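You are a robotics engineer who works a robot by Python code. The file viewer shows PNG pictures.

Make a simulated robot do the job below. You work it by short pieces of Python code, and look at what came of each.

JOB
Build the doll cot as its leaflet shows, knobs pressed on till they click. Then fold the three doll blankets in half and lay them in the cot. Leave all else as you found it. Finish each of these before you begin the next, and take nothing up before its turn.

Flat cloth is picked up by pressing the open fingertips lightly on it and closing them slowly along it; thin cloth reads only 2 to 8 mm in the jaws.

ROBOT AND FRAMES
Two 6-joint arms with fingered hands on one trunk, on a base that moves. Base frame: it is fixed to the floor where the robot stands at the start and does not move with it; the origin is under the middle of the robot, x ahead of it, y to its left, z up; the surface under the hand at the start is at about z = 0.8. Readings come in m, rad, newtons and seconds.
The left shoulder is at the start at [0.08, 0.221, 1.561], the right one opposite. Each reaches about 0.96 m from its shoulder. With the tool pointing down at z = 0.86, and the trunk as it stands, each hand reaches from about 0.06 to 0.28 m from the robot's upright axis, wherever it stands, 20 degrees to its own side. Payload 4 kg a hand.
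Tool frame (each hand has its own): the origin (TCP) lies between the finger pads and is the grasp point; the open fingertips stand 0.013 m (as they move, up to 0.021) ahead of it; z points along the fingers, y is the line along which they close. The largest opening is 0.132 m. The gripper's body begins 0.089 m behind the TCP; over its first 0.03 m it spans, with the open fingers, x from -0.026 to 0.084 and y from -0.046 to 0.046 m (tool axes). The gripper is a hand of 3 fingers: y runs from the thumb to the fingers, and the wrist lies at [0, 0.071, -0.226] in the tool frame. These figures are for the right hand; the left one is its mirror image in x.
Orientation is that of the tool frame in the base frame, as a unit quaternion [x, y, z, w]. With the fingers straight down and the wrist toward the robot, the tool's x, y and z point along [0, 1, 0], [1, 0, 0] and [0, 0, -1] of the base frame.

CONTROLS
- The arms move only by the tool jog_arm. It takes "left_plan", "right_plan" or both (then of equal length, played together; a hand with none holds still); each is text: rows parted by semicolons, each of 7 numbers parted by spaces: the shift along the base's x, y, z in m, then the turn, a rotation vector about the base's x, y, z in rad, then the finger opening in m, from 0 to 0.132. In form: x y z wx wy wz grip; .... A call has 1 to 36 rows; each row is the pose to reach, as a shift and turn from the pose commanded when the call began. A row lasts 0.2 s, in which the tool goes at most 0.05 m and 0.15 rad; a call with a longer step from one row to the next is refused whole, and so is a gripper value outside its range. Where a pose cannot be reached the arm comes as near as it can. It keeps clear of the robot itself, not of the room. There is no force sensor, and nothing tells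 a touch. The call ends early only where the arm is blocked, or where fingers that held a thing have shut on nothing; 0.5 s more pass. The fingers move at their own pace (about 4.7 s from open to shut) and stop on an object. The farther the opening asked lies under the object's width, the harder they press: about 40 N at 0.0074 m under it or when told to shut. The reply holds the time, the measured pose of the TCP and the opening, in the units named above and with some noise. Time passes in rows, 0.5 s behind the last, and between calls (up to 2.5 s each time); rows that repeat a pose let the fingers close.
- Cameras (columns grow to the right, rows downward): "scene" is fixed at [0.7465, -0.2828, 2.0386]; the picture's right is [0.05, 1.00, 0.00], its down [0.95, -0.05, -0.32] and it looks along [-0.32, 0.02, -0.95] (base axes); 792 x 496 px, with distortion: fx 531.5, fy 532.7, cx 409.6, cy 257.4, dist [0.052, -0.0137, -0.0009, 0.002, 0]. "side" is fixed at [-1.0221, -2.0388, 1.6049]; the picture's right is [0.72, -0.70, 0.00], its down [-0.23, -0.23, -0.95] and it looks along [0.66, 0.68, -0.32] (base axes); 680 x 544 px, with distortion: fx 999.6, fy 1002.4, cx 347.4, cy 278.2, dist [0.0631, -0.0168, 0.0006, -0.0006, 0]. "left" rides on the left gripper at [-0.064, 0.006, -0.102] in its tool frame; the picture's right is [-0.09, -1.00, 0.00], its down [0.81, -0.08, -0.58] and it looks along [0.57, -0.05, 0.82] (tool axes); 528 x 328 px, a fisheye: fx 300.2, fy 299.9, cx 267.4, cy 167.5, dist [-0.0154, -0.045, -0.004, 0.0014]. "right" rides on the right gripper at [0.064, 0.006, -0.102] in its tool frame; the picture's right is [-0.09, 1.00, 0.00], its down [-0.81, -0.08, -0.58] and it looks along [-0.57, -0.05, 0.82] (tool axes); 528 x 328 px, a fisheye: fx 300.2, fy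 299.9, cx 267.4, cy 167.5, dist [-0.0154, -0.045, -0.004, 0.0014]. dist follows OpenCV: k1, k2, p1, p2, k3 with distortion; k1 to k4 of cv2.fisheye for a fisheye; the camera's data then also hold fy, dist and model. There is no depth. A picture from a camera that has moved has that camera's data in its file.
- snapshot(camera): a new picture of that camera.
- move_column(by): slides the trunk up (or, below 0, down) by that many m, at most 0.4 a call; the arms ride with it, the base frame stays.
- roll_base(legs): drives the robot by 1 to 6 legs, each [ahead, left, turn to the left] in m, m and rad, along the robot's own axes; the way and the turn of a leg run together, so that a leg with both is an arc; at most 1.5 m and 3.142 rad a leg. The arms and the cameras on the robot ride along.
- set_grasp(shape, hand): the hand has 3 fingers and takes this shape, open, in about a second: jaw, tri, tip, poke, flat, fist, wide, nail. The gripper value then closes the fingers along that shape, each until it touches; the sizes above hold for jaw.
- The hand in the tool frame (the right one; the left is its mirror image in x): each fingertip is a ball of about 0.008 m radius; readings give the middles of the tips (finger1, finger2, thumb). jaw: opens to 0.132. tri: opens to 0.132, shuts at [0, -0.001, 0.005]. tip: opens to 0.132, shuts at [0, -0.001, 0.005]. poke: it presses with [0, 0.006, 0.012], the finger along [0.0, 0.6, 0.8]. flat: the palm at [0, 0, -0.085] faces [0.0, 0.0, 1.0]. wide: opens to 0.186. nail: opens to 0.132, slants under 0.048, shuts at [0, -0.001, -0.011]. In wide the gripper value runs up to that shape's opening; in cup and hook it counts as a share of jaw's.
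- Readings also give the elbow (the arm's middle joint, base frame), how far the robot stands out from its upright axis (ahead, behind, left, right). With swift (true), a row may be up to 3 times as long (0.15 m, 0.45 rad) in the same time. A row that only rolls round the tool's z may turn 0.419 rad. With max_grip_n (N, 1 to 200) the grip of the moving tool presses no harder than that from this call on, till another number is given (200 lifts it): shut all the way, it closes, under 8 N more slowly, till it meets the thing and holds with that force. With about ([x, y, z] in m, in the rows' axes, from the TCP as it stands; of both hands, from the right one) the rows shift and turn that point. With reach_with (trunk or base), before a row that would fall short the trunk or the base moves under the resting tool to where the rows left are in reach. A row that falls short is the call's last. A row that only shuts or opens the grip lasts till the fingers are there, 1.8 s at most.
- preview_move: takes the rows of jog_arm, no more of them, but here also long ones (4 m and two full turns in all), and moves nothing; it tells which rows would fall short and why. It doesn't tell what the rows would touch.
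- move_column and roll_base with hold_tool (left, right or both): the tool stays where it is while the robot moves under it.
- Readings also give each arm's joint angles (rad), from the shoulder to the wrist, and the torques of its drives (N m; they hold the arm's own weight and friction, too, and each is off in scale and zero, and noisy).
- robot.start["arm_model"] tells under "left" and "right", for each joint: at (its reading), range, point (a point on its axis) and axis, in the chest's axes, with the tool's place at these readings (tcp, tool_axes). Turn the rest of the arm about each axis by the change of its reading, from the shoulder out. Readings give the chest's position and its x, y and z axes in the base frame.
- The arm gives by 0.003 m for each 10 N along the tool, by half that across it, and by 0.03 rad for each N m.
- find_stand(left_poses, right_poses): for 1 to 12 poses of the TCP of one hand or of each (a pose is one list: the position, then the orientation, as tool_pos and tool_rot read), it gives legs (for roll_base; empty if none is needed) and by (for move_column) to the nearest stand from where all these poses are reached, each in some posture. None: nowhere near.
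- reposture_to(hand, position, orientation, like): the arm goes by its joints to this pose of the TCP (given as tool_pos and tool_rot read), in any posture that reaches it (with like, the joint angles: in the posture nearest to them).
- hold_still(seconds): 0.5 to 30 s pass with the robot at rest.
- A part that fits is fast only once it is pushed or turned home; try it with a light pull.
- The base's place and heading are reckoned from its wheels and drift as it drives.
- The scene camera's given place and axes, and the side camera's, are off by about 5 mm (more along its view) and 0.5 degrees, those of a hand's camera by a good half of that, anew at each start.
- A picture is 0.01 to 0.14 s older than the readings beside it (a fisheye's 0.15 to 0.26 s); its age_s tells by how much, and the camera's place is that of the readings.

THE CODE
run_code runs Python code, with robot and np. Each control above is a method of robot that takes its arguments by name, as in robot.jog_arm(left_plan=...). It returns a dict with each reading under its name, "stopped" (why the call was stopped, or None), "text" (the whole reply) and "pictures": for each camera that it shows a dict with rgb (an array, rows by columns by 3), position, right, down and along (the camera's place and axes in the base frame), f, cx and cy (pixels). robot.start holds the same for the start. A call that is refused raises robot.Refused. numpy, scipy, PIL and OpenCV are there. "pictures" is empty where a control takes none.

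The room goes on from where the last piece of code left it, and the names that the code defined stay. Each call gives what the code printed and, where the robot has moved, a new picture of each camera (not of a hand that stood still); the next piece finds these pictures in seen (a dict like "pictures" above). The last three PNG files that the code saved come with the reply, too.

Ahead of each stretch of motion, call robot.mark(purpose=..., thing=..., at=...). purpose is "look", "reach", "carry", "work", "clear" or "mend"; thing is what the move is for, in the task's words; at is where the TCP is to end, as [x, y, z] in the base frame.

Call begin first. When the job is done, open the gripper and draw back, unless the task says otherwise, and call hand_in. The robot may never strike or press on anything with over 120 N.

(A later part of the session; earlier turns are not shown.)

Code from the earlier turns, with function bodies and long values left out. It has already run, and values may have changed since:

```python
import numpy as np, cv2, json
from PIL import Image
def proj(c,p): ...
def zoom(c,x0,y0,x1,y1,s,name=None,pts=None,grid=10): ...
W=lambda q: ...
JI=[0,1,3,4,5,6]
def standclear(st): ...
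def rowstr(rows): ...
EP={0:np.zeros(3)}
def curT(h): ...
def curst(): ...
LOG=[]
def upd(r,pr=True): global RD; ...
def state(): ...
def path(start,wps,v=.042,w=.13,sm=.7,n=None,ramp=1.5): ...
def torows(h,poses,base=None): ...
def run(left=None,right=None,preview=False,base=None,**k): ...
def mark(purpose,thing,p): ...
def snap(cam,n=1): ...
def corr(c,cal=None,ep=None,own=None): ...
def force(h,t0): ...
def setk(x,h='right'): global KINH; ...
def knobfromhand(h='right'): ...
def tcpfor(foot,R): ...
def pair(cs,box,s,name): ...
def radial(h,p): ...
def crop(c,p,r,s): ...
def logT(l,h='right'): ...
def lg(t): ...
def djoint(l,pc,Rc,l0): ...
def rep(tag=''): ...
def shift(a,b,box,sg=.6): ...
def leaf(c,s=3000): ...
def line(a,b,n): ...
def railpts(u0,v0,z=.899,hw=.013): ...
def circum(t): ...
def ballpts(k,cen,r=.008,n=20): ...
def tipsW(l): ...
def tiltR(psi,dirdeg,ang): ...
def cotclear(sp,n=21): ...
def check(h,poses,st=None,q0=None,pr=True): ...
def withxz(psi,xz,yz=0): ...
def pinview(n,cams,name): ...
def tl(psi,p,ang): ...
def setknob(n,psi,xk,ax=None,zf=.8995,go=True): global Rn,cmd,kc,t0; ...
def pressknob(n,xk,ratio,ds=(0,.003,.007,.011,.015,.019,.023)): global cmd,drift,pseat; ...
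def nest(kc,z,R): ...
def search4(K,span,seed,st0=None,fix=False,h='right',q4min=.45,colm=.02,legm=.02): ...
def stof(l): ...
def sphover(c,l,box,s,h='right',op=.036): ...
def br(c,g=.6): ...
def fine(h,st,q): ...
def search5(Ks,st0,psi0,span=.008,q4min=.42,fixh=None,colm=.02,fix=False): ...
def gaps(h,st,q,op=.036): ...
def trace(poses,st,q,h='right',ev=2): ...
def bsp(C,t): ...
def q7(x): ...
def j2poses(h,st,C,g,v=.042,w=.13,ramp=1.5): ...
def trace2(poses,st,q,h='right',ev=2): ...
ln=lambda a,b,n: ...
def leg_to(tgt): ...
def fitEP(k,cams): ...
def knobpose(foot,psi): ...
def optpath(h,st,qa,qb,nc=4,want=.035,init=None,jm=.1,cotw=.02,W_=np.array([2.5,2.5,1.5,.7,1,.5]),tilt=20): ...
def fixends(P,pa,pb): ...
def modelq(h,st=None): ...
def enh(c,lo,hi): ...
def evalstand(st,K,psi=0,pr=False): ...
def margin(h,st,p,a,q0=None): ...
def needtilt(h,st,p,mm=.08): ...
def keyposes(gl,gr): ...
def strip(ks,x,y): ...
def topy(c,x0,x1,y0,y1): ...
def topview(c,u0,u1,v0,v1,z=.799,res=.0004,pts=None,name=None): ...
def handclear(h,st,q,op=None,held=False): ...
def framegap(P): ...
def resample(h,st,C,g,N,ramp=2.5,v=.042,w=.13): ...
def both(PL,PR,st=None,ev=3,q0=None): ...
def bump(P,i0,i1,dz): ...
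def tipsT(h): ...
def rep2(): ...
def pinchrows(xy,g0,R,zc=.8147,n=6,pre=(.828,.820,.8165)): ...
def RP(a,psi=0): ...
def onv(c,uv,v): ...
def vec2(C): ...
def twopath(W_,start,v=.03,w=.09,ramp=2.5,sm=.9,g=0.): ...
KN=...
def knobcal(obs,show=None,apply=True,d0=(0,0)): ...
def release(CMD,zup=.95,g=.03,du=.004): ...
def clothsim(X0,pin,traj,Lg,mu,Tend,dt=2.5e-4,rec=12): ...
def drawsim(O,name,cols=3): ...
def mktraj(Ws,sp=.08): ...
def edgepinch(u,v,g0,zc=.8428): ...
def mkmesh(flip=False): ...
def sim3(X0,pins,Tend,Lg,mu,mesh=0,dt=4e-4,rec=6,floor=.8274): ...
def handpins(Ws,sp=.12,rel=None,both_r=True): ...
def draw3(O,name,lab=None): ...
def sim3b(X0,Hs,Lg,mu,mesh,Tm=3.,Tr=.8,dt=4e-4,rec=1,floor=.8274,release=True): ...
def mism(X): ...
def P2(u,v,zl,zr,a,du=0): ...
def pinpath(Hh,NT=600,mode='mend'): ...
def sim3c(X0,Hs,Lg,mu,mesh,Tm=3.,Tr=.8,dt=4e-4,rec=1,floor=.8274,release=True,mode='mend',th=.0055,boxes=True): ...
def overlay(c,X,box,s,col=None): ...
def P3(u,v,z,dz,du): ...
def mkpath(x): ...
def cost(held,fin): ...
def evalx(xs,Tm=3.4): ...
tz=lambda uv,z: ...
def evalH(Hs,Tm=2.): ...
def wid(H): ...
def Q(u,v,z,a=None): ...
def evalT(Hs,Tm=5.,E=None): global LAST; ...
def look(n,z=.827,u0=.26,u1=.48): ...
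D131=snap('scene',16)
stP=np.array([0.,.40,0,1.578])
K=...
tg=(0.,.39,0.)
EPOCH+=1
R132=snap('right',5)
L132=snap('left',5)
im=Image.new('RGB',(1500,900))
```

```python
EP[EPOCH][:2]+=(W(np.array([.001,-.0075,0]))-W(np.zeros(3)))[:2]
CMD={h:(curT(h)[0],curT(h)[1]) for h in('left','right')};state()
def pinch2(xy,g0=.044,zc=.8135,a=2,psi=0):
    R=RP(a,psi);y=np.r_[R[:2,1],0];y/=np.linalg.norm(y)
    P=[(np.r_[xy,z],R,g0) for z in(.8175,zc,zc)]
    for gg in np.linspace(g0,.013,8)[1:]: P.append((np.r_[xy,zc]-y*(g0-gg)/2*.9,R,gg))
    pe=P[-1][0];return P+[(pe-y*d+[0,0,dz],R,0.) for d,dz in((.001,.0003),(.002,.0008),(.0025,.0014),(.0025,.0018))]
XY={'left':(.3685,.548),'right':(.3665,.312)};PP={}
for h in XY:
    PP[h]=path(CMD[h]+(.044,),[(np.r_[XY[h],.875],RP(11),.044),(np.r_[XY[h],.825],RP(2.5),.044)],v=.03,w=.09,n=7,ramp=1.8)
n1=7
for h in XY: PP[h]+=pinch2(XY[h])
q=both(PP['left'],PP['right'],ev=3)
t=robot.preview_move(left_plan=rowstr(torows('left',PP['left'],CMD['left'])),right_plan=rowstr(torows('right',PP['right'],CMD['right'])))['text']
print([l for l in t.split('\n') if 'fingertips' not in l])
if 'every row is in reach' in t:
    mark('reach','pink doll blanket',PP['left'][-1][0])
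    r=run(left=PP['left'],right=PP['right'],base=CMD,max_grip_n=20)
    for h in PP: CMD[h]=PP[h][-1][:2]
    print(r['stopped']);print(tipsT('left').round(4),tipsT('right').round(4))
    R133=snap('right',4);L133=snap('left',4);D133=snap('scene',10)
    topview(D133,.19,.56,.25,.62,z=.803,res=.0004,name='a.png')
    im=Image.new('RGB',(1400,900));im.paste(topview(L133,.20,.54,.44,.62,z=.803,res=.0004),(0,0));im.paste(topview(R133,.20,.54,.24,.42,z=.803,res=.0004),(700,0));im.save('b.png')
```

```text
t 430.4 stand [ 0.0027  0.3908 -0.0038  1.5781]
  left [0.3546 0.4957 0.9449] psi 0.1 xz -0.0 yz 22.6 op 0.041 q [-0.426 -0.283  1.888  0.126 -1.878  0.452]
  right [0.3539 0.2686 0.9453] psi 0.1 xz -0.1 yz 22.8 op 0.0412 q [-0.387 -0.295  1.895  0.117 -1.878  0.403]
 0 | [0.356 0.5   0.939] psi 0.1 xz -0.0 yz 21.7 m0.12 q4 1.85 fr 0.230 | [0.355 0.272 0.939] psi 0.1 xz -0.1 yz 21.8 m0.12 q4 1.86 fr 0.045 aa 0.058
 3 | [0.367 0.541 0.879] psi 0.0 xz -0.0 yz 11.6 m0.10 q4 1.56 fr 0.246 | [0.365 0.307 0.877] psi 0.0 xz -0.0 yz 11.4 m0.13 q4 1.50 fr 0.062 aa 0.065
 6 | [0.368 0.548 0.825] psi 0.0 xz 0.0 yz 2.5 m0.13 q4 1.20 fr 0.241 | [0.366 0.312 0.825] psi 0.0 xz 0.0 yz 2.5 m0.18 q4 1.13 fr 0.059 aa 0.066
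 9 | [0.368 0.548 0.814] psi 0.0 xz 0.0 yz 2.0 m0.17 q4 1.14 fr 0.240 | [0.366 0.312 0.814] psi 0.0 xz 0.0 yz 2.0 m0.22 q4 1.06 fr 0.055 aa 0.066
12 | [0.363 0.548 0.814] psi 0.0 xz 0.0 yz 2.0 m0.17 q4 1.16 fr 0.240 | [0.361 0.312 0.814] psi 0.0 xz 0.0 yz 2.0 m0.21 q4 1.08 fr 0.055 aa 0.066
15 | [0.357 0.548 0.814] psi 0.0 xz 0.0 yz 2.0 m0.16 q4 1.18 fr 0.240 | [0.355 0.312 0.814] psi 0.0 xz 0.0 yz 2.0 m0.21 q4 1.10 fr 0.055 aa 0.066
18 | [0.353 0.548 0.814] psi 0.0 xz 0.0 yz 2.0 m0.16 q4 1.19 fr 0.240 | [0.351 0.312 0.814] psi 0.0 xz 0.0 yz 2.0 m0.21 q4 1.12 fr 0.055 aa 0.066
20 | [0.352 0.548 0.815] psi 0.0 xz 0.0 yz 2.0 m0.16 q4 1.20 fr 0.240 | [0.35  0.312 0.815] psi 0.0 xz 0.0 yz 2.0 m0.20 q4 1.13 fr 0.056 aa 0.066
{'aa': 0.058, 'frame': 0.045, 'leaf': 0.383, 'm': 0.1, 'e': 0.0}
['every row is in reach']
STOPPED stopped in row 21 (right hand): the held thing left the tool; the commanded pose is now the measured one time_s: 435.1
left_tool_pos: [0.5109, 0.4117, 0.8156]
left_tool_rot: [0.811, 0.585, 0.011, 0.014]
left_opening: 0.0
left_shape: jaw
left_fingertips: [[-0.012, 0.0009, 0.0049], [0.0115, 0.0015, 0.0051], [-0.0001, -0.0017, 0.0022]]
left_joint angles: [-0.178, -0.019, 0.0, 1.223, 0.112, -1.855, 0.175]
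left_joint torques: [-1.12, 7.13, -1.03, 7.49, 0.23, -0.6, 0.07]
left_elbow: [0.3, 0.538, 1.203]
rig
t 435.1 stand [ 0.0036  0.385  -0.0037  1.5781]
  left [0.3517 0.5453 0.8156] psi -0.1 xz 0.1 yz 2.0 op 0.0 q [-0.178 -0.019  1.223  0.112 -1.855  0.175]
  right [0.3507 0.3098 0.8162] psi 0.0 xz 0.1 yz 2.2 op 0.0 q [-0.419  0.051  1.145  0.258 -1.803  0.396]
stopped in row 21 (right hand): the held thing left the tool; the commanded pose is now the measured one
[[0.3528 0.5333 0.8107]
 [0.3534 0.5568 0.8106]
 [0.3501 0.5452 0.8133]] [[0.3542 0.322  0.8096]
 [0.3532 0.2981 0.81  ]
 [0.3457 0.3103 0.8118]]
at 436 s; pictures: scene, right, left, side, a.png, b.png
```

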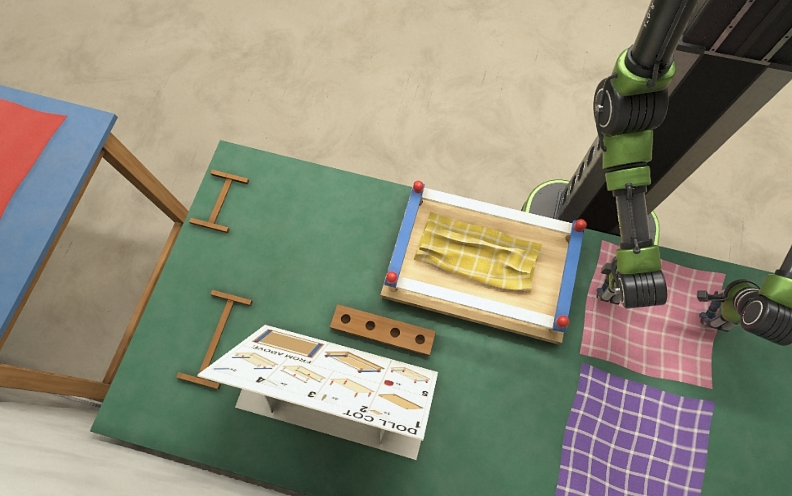

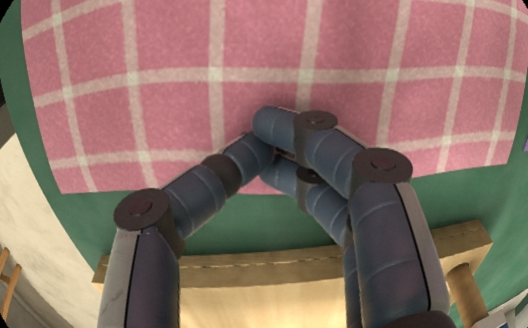

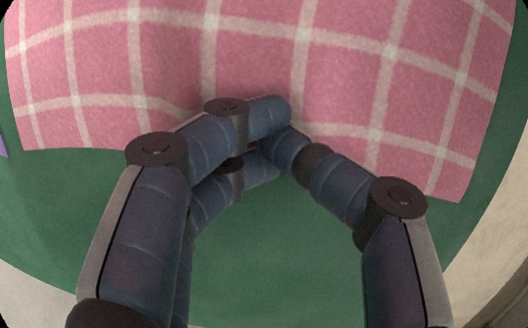

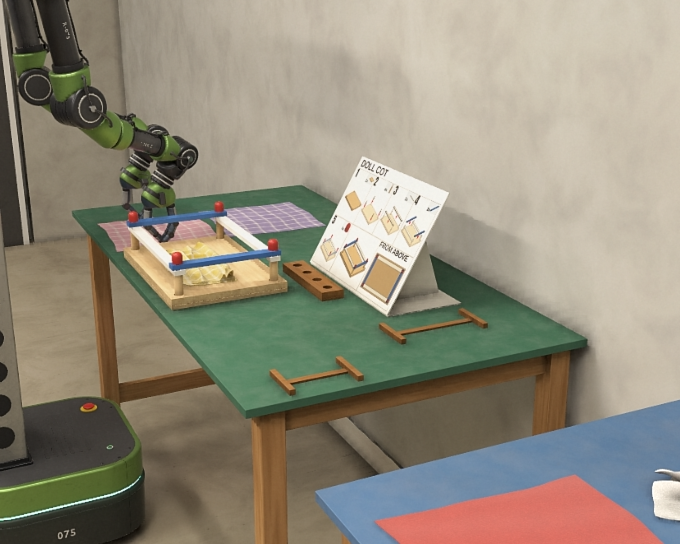

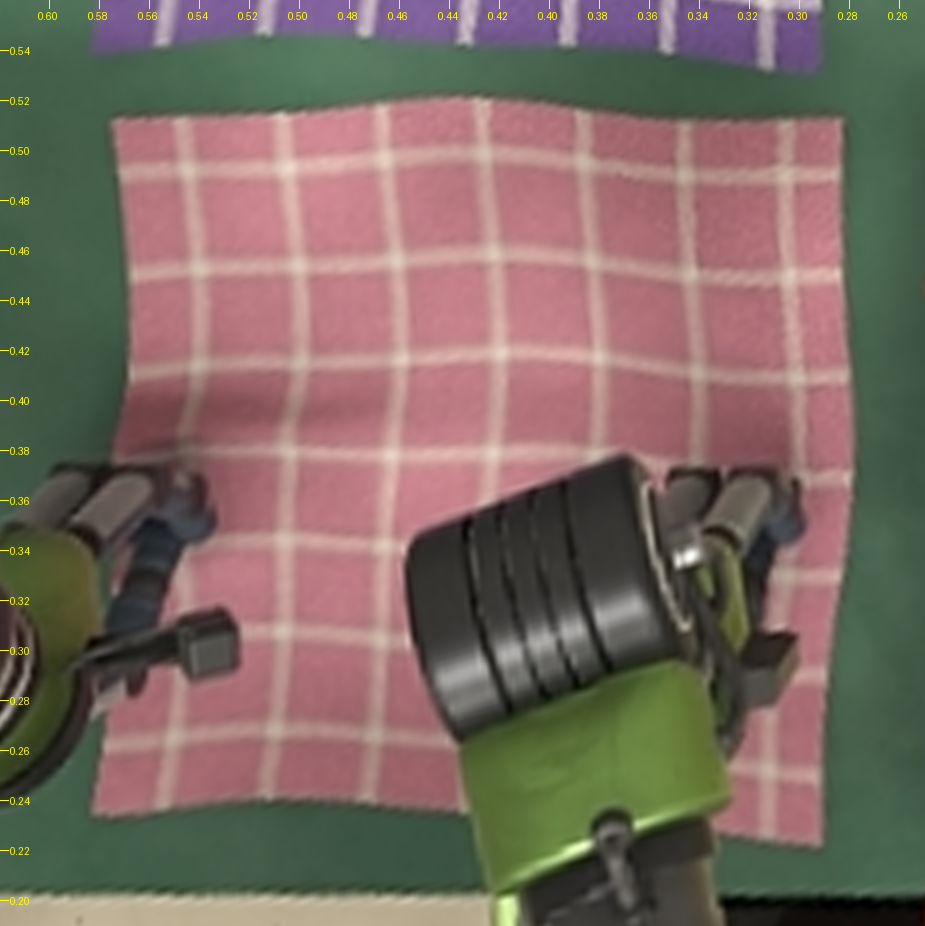

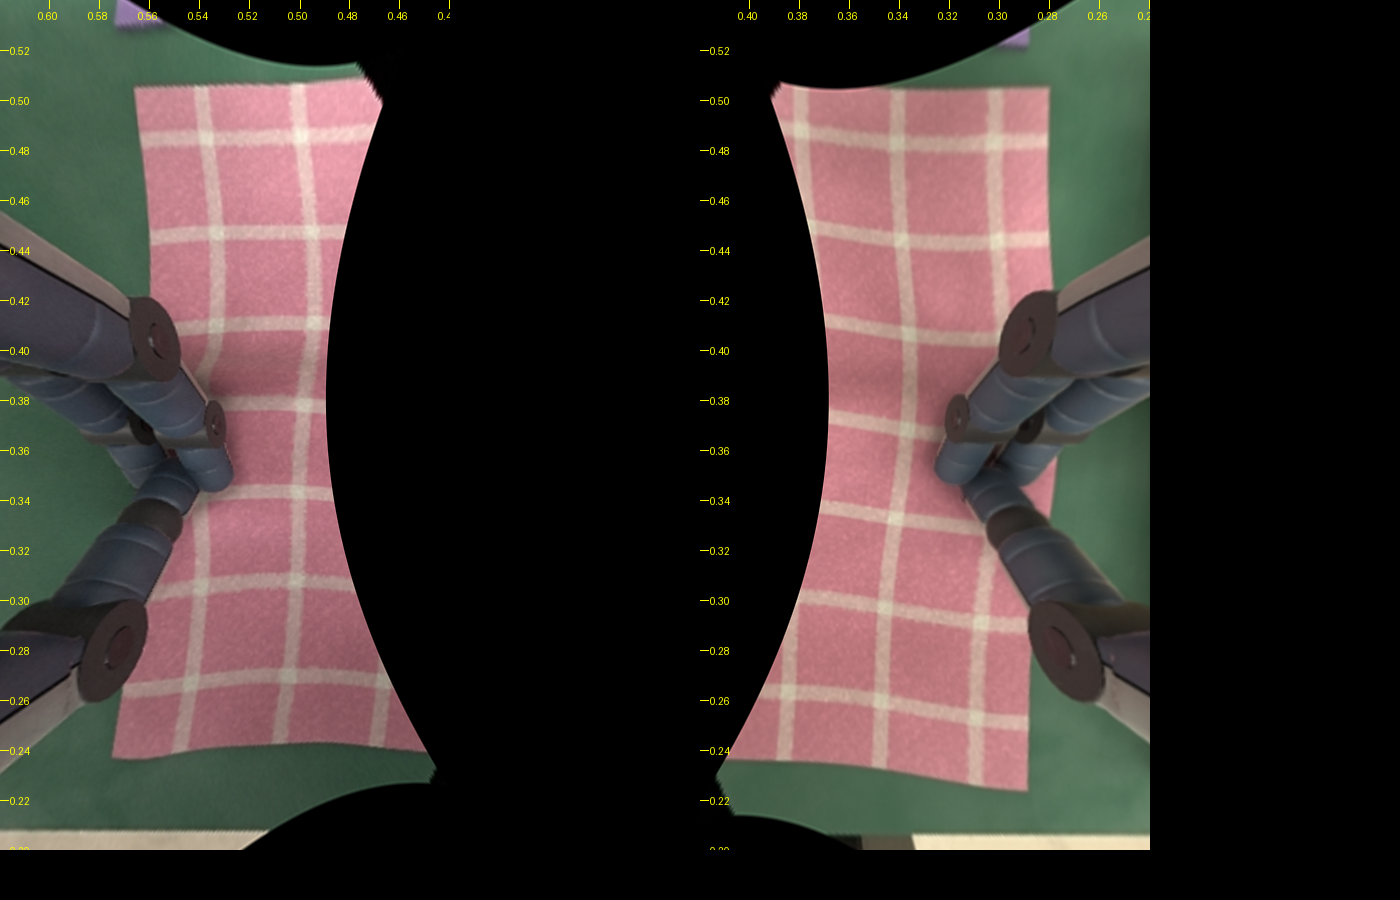

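```python
CMD={h:(curT(h)[0],curT(h)[1]) for h in('left','right')}
def pinch3(xy,g0=.052,zc=.811,a=1.2,psi=0,k=.3):
    R=RP(a,psi);y=np.r_[R[:2,1],0];y/=np.linalg.norm(y)
    P=[(np.r_[xy,z],R,g0) for z in(.8165,zc+.001,zc)]
    for gg in np.linspace(g0,.013,9)[1:]: P.append((np.r_[xy,zc]-y*(g0-gg)/2*k,R,gg))
    pe=P[-1][0];return P+[(pe+[0,0,dz],R,0.) for dz in(.0008,.002,.003,.0038)]
XY={'left':(.3765,.548),'right':(.3665,.312)};PP={}
for h in XY:
    p=CMD[h][0];tg=np.r_[XY[h],.826]
    PP[h]=[(p+[0,0,.009],RP(2),0.)]+[(np.r_[(p+(tg-p)*s)[:2],z],RP(2),gg) for s,z,gg in((.15,.831,.014),(.4,.833,.022),(.65,.832,.03),(.85,.830,.038),(1,.827,.046),(1,.823,.052))]+pinch3(XY[h])
q=both(PP['left'],PP['right'],ev=0)
mark('mend','pink doll blanket',PP['left'][-1][0])
r=run(left=PP['left'],right=PP['right'],base=CMD,max_grip_n=20)
for h in PP: CMD[h]=PP[h][-1][:2] if not r['stopped'] else curT(h)
print(tipsT('left').round(4),tipsT('right').round(4))
def lookP(n,u0=.19,u1=.56):
    G=globals();R_=G['R%d'%n]=snap('right',4);L_=G['L%d'%n]=snap('left',4);D_=G['D%d'%n]=snap('scene',10)
    topview(D_,u0,u1,.25,.62,z=.801,res=.0004,name='a.png')
    im=Image.new('RGB',(1400,930));im.paste(topview(L_,u0,u1,.44,.62,z=.799,res=.0004),(0,0));im.paste(topview(R_,u0,u1,.24,.42,z=.799,res=.0004),(700,0));im.save('b.png')
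lookP(134)
```

```text
{'aa': 0.066, 'frame': 0.054, 'leaf': 0.382, 'm': 0.098, 'e': 0.0}
STOPPED stopped in row 11 (right hand): the held thing left the tool; the commanded pose is now the measured one time_s: 440.1
left_tool_pos: [0.5371, 0.4055, 0.8132]
left_tool_rot: [0.812, 0.584, 0.007, 0.01]
left_opening: 0.0257
left_shape: jaw
left_fingertips: [[-0.012, 0.0168, 0.0046], [0.0115, 0.0193, 0.0034], [0.0006, -0.0169, 0.0021]]
left_joint angles: [-0.155, 0.068, 0.0, 1.112, 0.101, -1.845, 0.15]
left_joint torques: [-0.19, 8.92, -1.03, 6.09, 0.14, -0.73, 0.04]
left_elbow: [0.33, 0.524, 1.207]
ri
t 440.1 stand [ 0.0029  0.3851 -0.0037  1.5781]
  left [0.3786 0.5477 0.8132] psi -0.3 xz -0.0 yz 1.4 op 0.0257 q [-0.155  0.068  1.112  0.101 -1.845  0.15 ]
  right [0.367  0.3122 0.8148] psi -0.0 xz -0.2 yz 1.3 op 0.05 q [-0.405  0.117  1.056  0.251 -1.801  0.38 ]
[[0.3954 0.5356 0.809 ]
 [0.398  0.5591 0.8103]
 [0.3617 0.5483 0.8107]] [[0.4043 0.3254 0.8098]
 [0.4021 0.3002 0.8094]
 [0.335  0.3123 0.8099]]
at 440 s; pictures: scene, right, left, side, a.png, b.png
```

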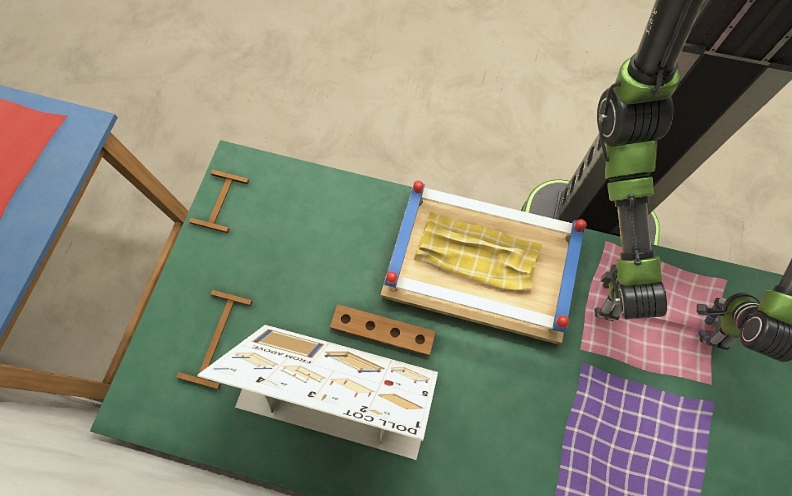

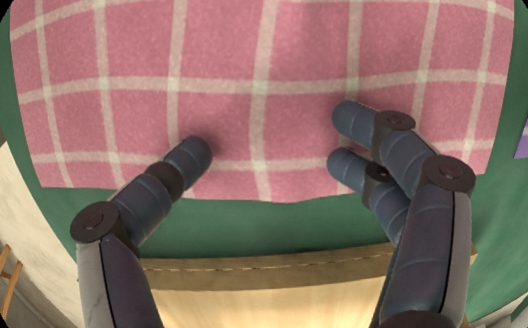

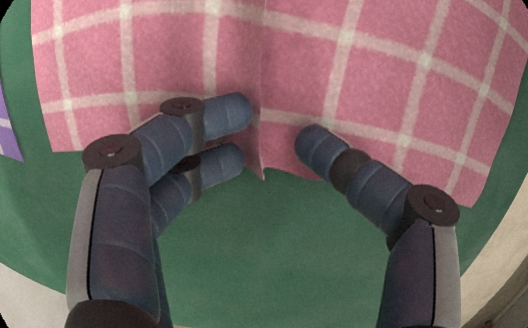

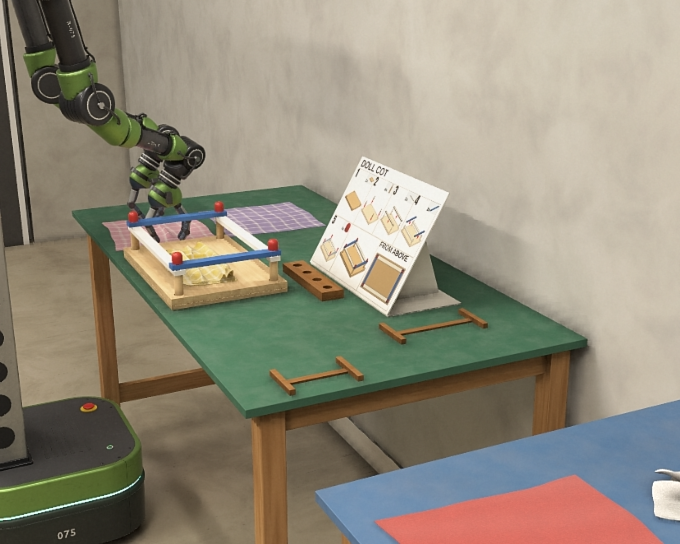

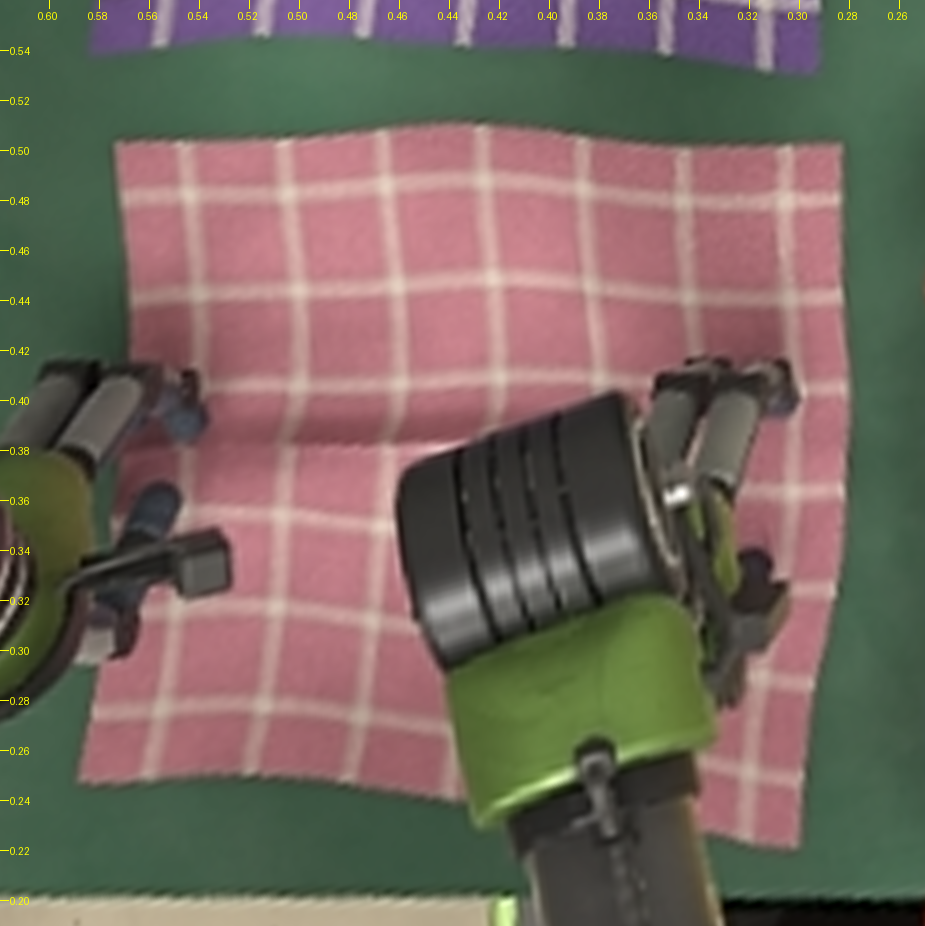

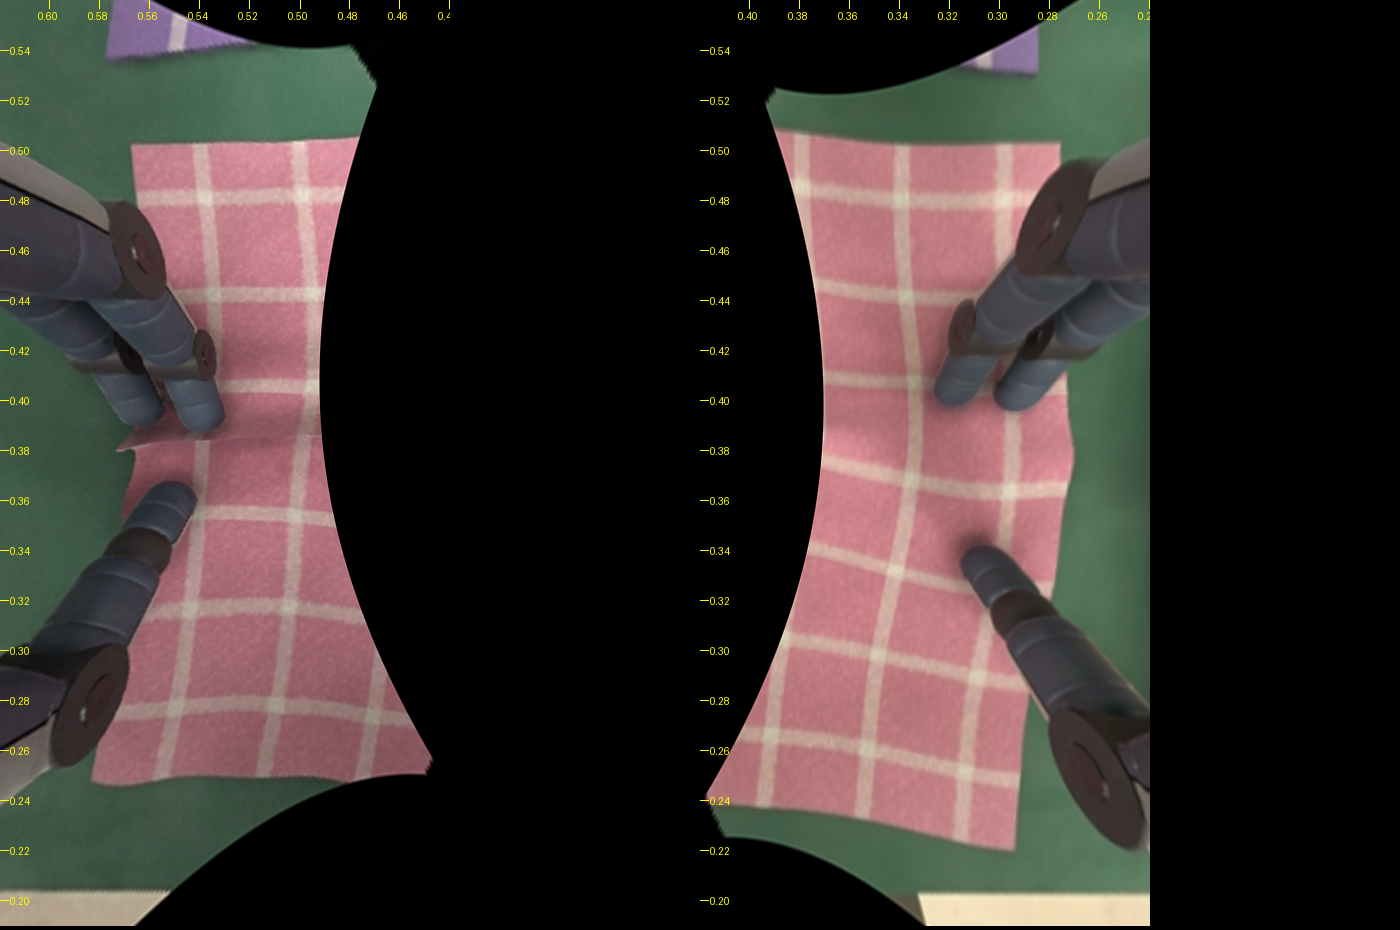

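```python
CMD={h:curT(h) for h in('left','right')}
R=RP(1.2);gl=.026
Bq=[(np.array([u,.312,z]),R,.046) for u,z in((.367,.822),(.363,.824),(.360,.821),(.360,.815),(.360,.811),(.360,.811))]
A=[(np.array([.3795,.548,.8128]),R,gl)]*len(Bq)
Bq+=[(np.array([.360,.312,.811]),R,0.)];A+=[(np.array([.3795,.548,.8128]),R,0.)]
Bq+=[(np.array([.360,.312,z]),R,0.) for z in(.8125,.8145)];A+=[(np.array([.3795,.548,z]),R,0.) for z in(.8135,.815)]
mark('mend','pink doll blanket',Bq[-1][0])
r=run(left=A,right=Bq,base=CMD,max_grip_n=20)
CMD={'left':A[-1][:2],'right':Bq[-1][:2]} if not r['stopped'] else {h:curT(h) for h in('left','right')}
print(tipsT('left').round(4),tipsT('right').round(4));lookP(135)
```

```text
t 447.5 stand [ 0.0029  0.3848 -0.0037  1.578 ]
  left [0.3797 0.5479 0.8159] psi -0.1 xz -0.1 yz 1.3 op 0.0043 q [-0.154  0.066  1.122  0.101 -1.854  0.148]
  right [0.3587 0.3118 0.815 ] psi -0.0 xz -0.2 yz 0.5 op 0.0473 q [-0.41   0.101  1.072  0.26  -1.815  0.387]
[[0.3858 0.5359 0.8113]
 [0.3857 0.5601 0.8143]
 [0.3739 0.5483 0.814 ]] [[0.3904 0.3237 0.8107]
 [0.3901 0.3    0.81  ]
 [0.3266 0.3119 0.8105]]
at 448 s; pictures: scene, right, left, side, a.png, b.png
```

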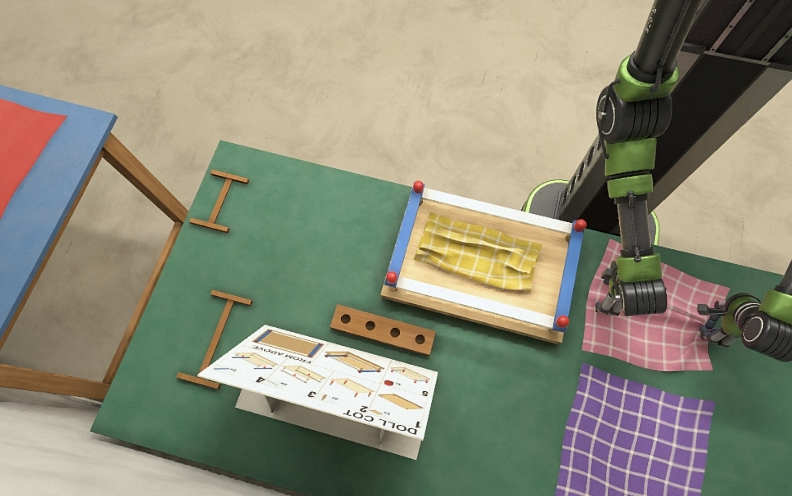

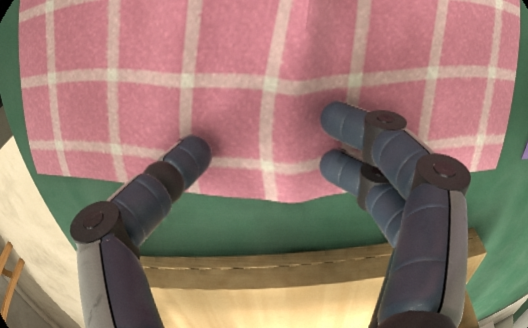

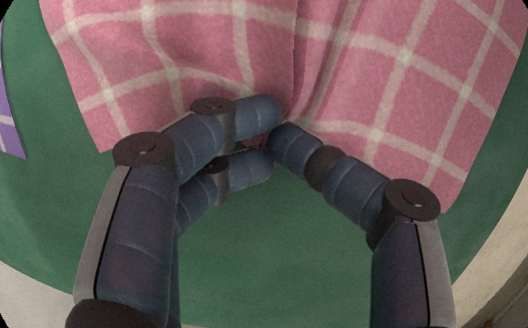

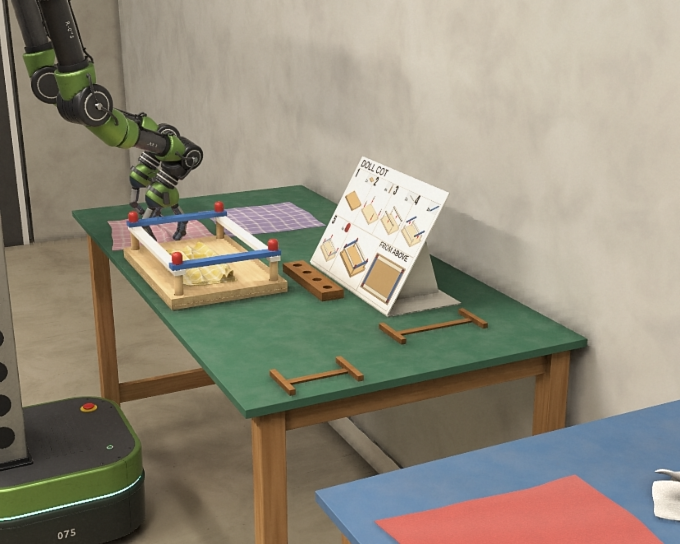

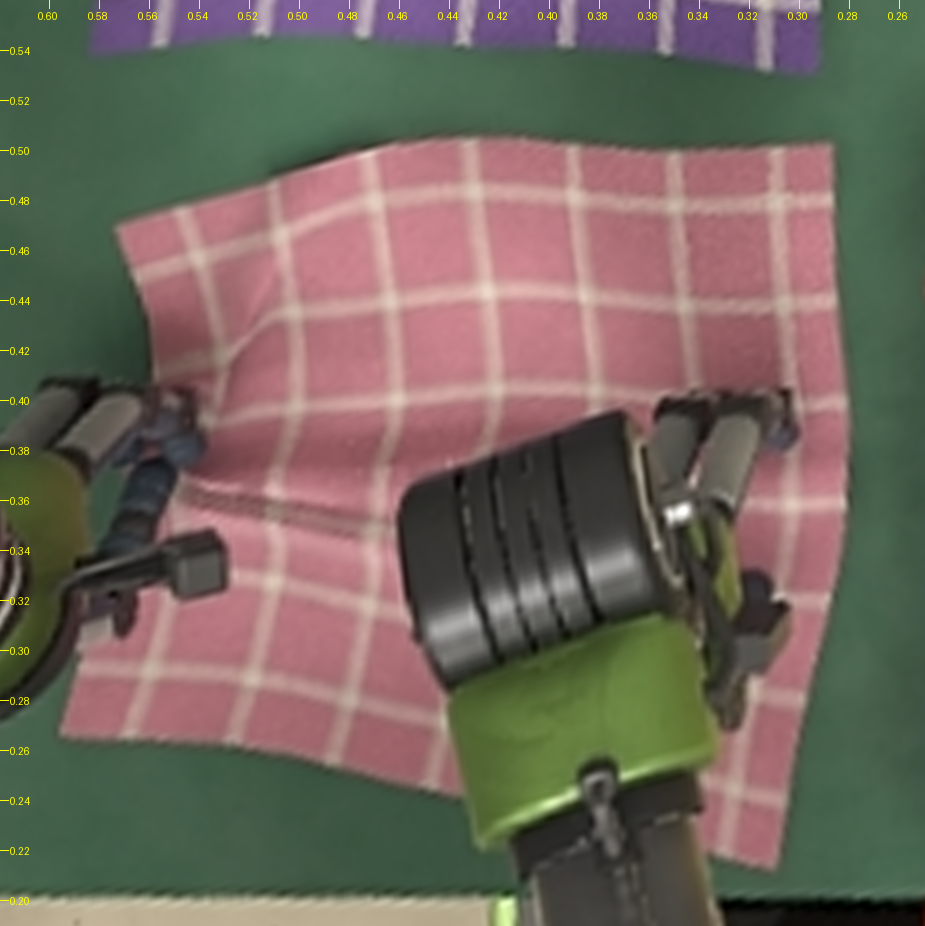

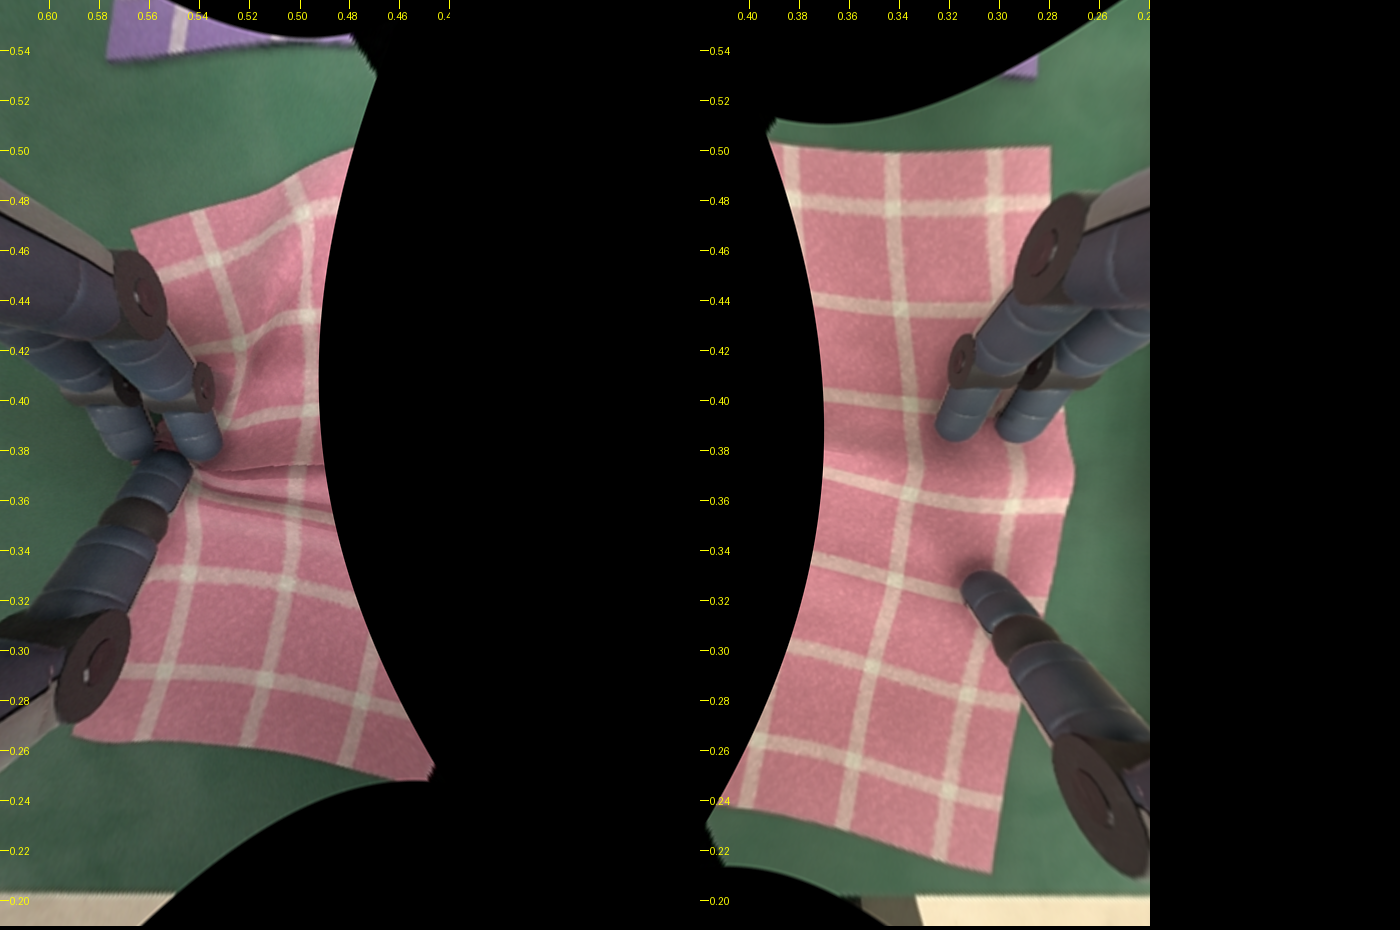

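```python
for x in LOG[-5:]:
    print(x['time_s'],[(h,x[h+'_opening'],np.round(x[h+'_tool_pos'],4).tolist(),np.round(x[h+'_joint torques'],2).tolist(),x[h+'_fingertips']) for h in('right',)])
T0={h:np.array(LOG[-3][h+'_joint torques'])[JI] for h in('left','right')}
for h in T0: print(h,force(h,T0[h]).round(1))
print(r['text'][:1500])
L136=snap('left',8);R136=snap('right',8)
zoom(L136,150,0,400,200,4.5,'a.png',grid=20);zoom(R136,150,30,400,230,4.5,'b.png',grid=20)
```

```text
428.1 [('right', 0.0412, [0.3072, -0.2036, 0.9454], [-1.78, 3.01, -0.29, 6.68, -0.1, -0.37, -0.01], [[0.0126, 0.029, 0.0047], [-0.0117, 0.0284, 0.0044], [-0.0001, -0.0297, 0.0037]])]
430.4 [('right', 0.0412, [0.4263, 0.1482, 0.9453], [-0.66, 2.59, -0.43, 6.35, -0.1, -0.24, -0.16], [[0.0126, 0.029, 0.0047], [-0.0117, 0.0284, 0.0044], [-0.0001, -0.0297, 0.0037]])]
435.1 [('right', 0.0, [0.4361, 0.1884, 0.8162], [-1.62, 6.57, -0.51, 3.81, 0.13, -0.65, -0.06], [[0.0121, 0.0033, 0.0068], [-0.0118, 0.0023, 0.0063], [0.0004, -0.0051, 0.0042]])]
440.1 [('right', 0.05, [0.4524, 0.1855, 0.8148], [-0.39, 7.46, -0.57, 3.21, -0.33, -0.19, -0.05], [[0.0132, 0.0371, 0.0058], [-0.012, 0.0349, 0.0062], [0.0001, -0.0321, 0.0042]])]
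447.5 [('right', 0.0473, [0.4443, 0.1877, 0.815], [-1.35, 7.73, -0.3, 3.4, -0.22, 0.85, -0.21], [[0.012, 0.0317, 0.0045], [-0.0117, 0.0314, 0.0053], [0.0001, -0.0321, 0.0042]])]
left [ 1.2 -1.4  1.4]
right [-4.4 -1.1  8.1]
time_s: 447.5
left_tool_pos: [0.5383, 0.4054, 0.8159]
left_tool_rot: [0.811, 0.585, 0.006, 0.01]
left_opening: 0.0043
left_shape: jaw
left_fingertips: [[-0.012, 0.006, 0.0048], [0.0122, 0.0059, 0.0017], [0.0003, -0.0059, 0.0018]]
left_joint angles: [-0.154, 0.066, 0.0, 1.122, 0.101, -1.854, 0.148]
left_joint torques: [-0.82, 6.96, -0.97, 5.63, -0.11, -0.85, 0.15]
left_elbow: [0.329, 0.524, 1.206]
right_tool_pos: [0.4443, 0.1877, 0.815]
right_tool_rot: [0.811, 0.586, 0.001, 0.005]
right_opening: 0.0473
right_shape: jaw
right_fingertips: [[0.012, 0.0317, 0.0045], [-0.0117, 0.0314, 0.0053], [0.0001, -0.0321, 0.0042]]
right_joint angles: [-0.41, 0.101, 0.0, 1.072, 0.26, -1.815, 0.387]
right_joint torques: [-1.35, 7.73, -0.3, 3.4, -0.22, 0.85, -0.21]
right_elbow: [0.209, 0.141, 1.209]
left joints allow a turn about the tool's z of: [3.142, -2.793]
right joints allow a turn about the tool's z of: [2.443, -3.491]
trunk travel left (down, up): [-0.831, 0.009]
robot x, y, heading: [0.1284, 0.3709, -0.325]
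stands out: [0.5, 0.29, 0.3, 0.32]
chest position: [0.1293, 0.3685, 1.578]
chest axes: [[0.9485, -0.3168, -0.0011], [0.3168, 0.9485, -0.0001], [0.0011, -0.0003, 1.0]]
at 448 s; pictures: a.png, b.png
```

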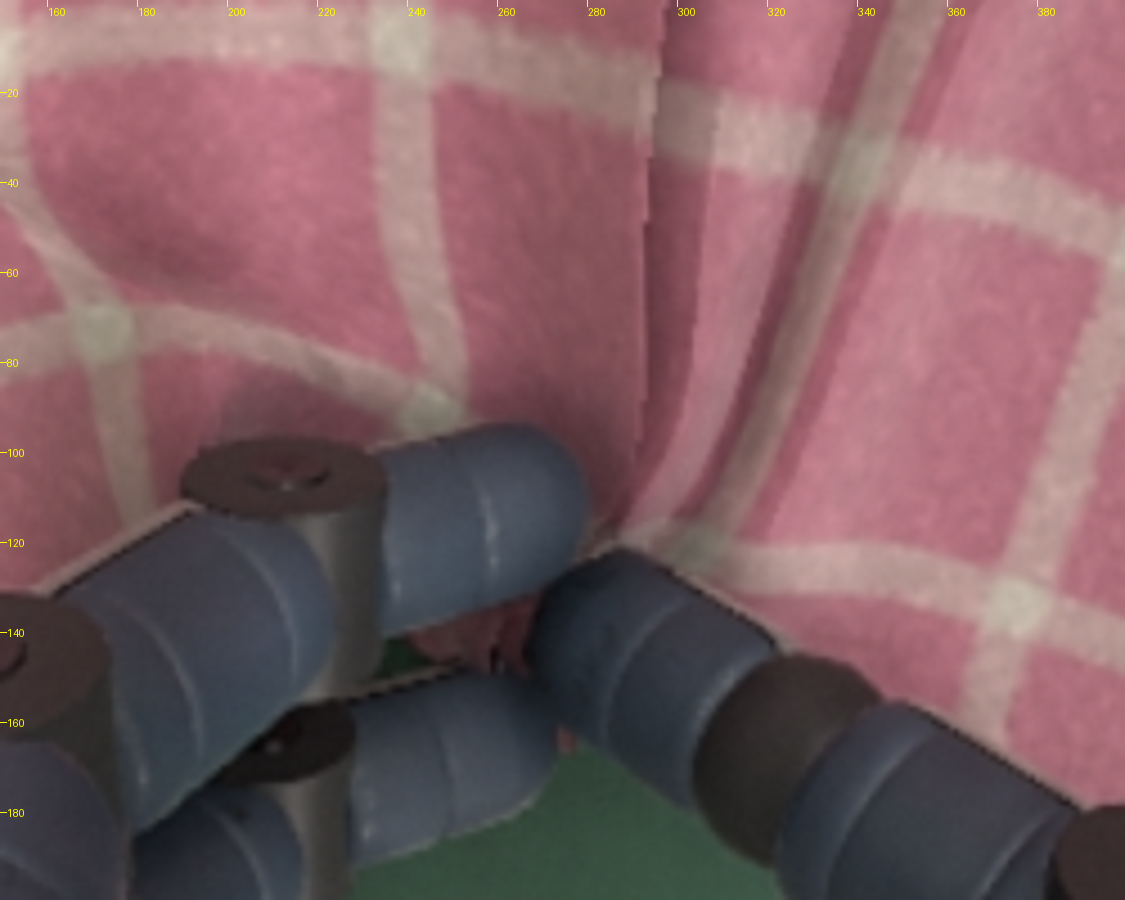

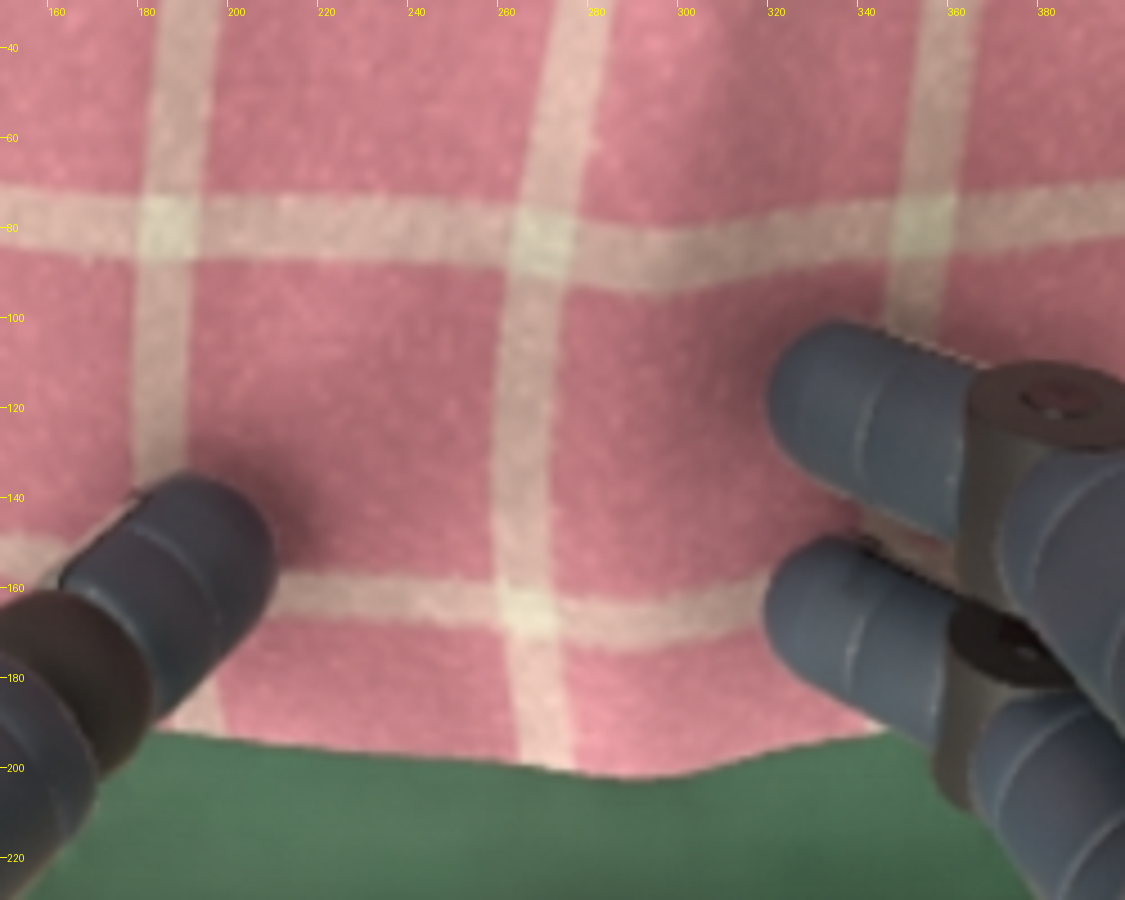

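```python
R=RP(1.2)
Bq=[(np.array([.3595,.312,z]),R,.051) for z in(.8175,.8175,.8145,.8133)]+[(np.array([.3595,.312,.8133]),R,gg) for gg in np.linspace(.051,.013,9)[1:]]+[(np.array([.3595,.312,z]),R,0.) for z in(.8136,.8142,.815)]
mark('mend','pink doll blanket',Bq[-1][0])
r=run(right=Bq,base=CMD,max_grip_n=20)
CMD['right']=Bq[-1][:2] if not r['stopped'] else curT('right')
print(tipsT('right').round(4));lookP(137)
```

```text
t 453.3 stand [ 0.0037  0.3848 -0.0037  1.5781]
  left [0.3801 0.5478 0.8157] psi -0.1 xz -0.1 yz 1.3 op 0.0043 q [-0.154  0.068  1.121  0.101 -1.854  0.15 ]
  right [0.3588 0.3115 0.8128] psi 0.0 xz -0.2 yz 1.3 op 0.0092 q [-0.412  0.094  1.077  0.257 -1.799  0.387]
[[0.3669 0.3239 0.8092]
 [0.3664 0.2998 0.81  ]
 [0.3543 0.3115 0.8131]]
at 453 s; pictures: scene, right, side, a.png, b.png
```

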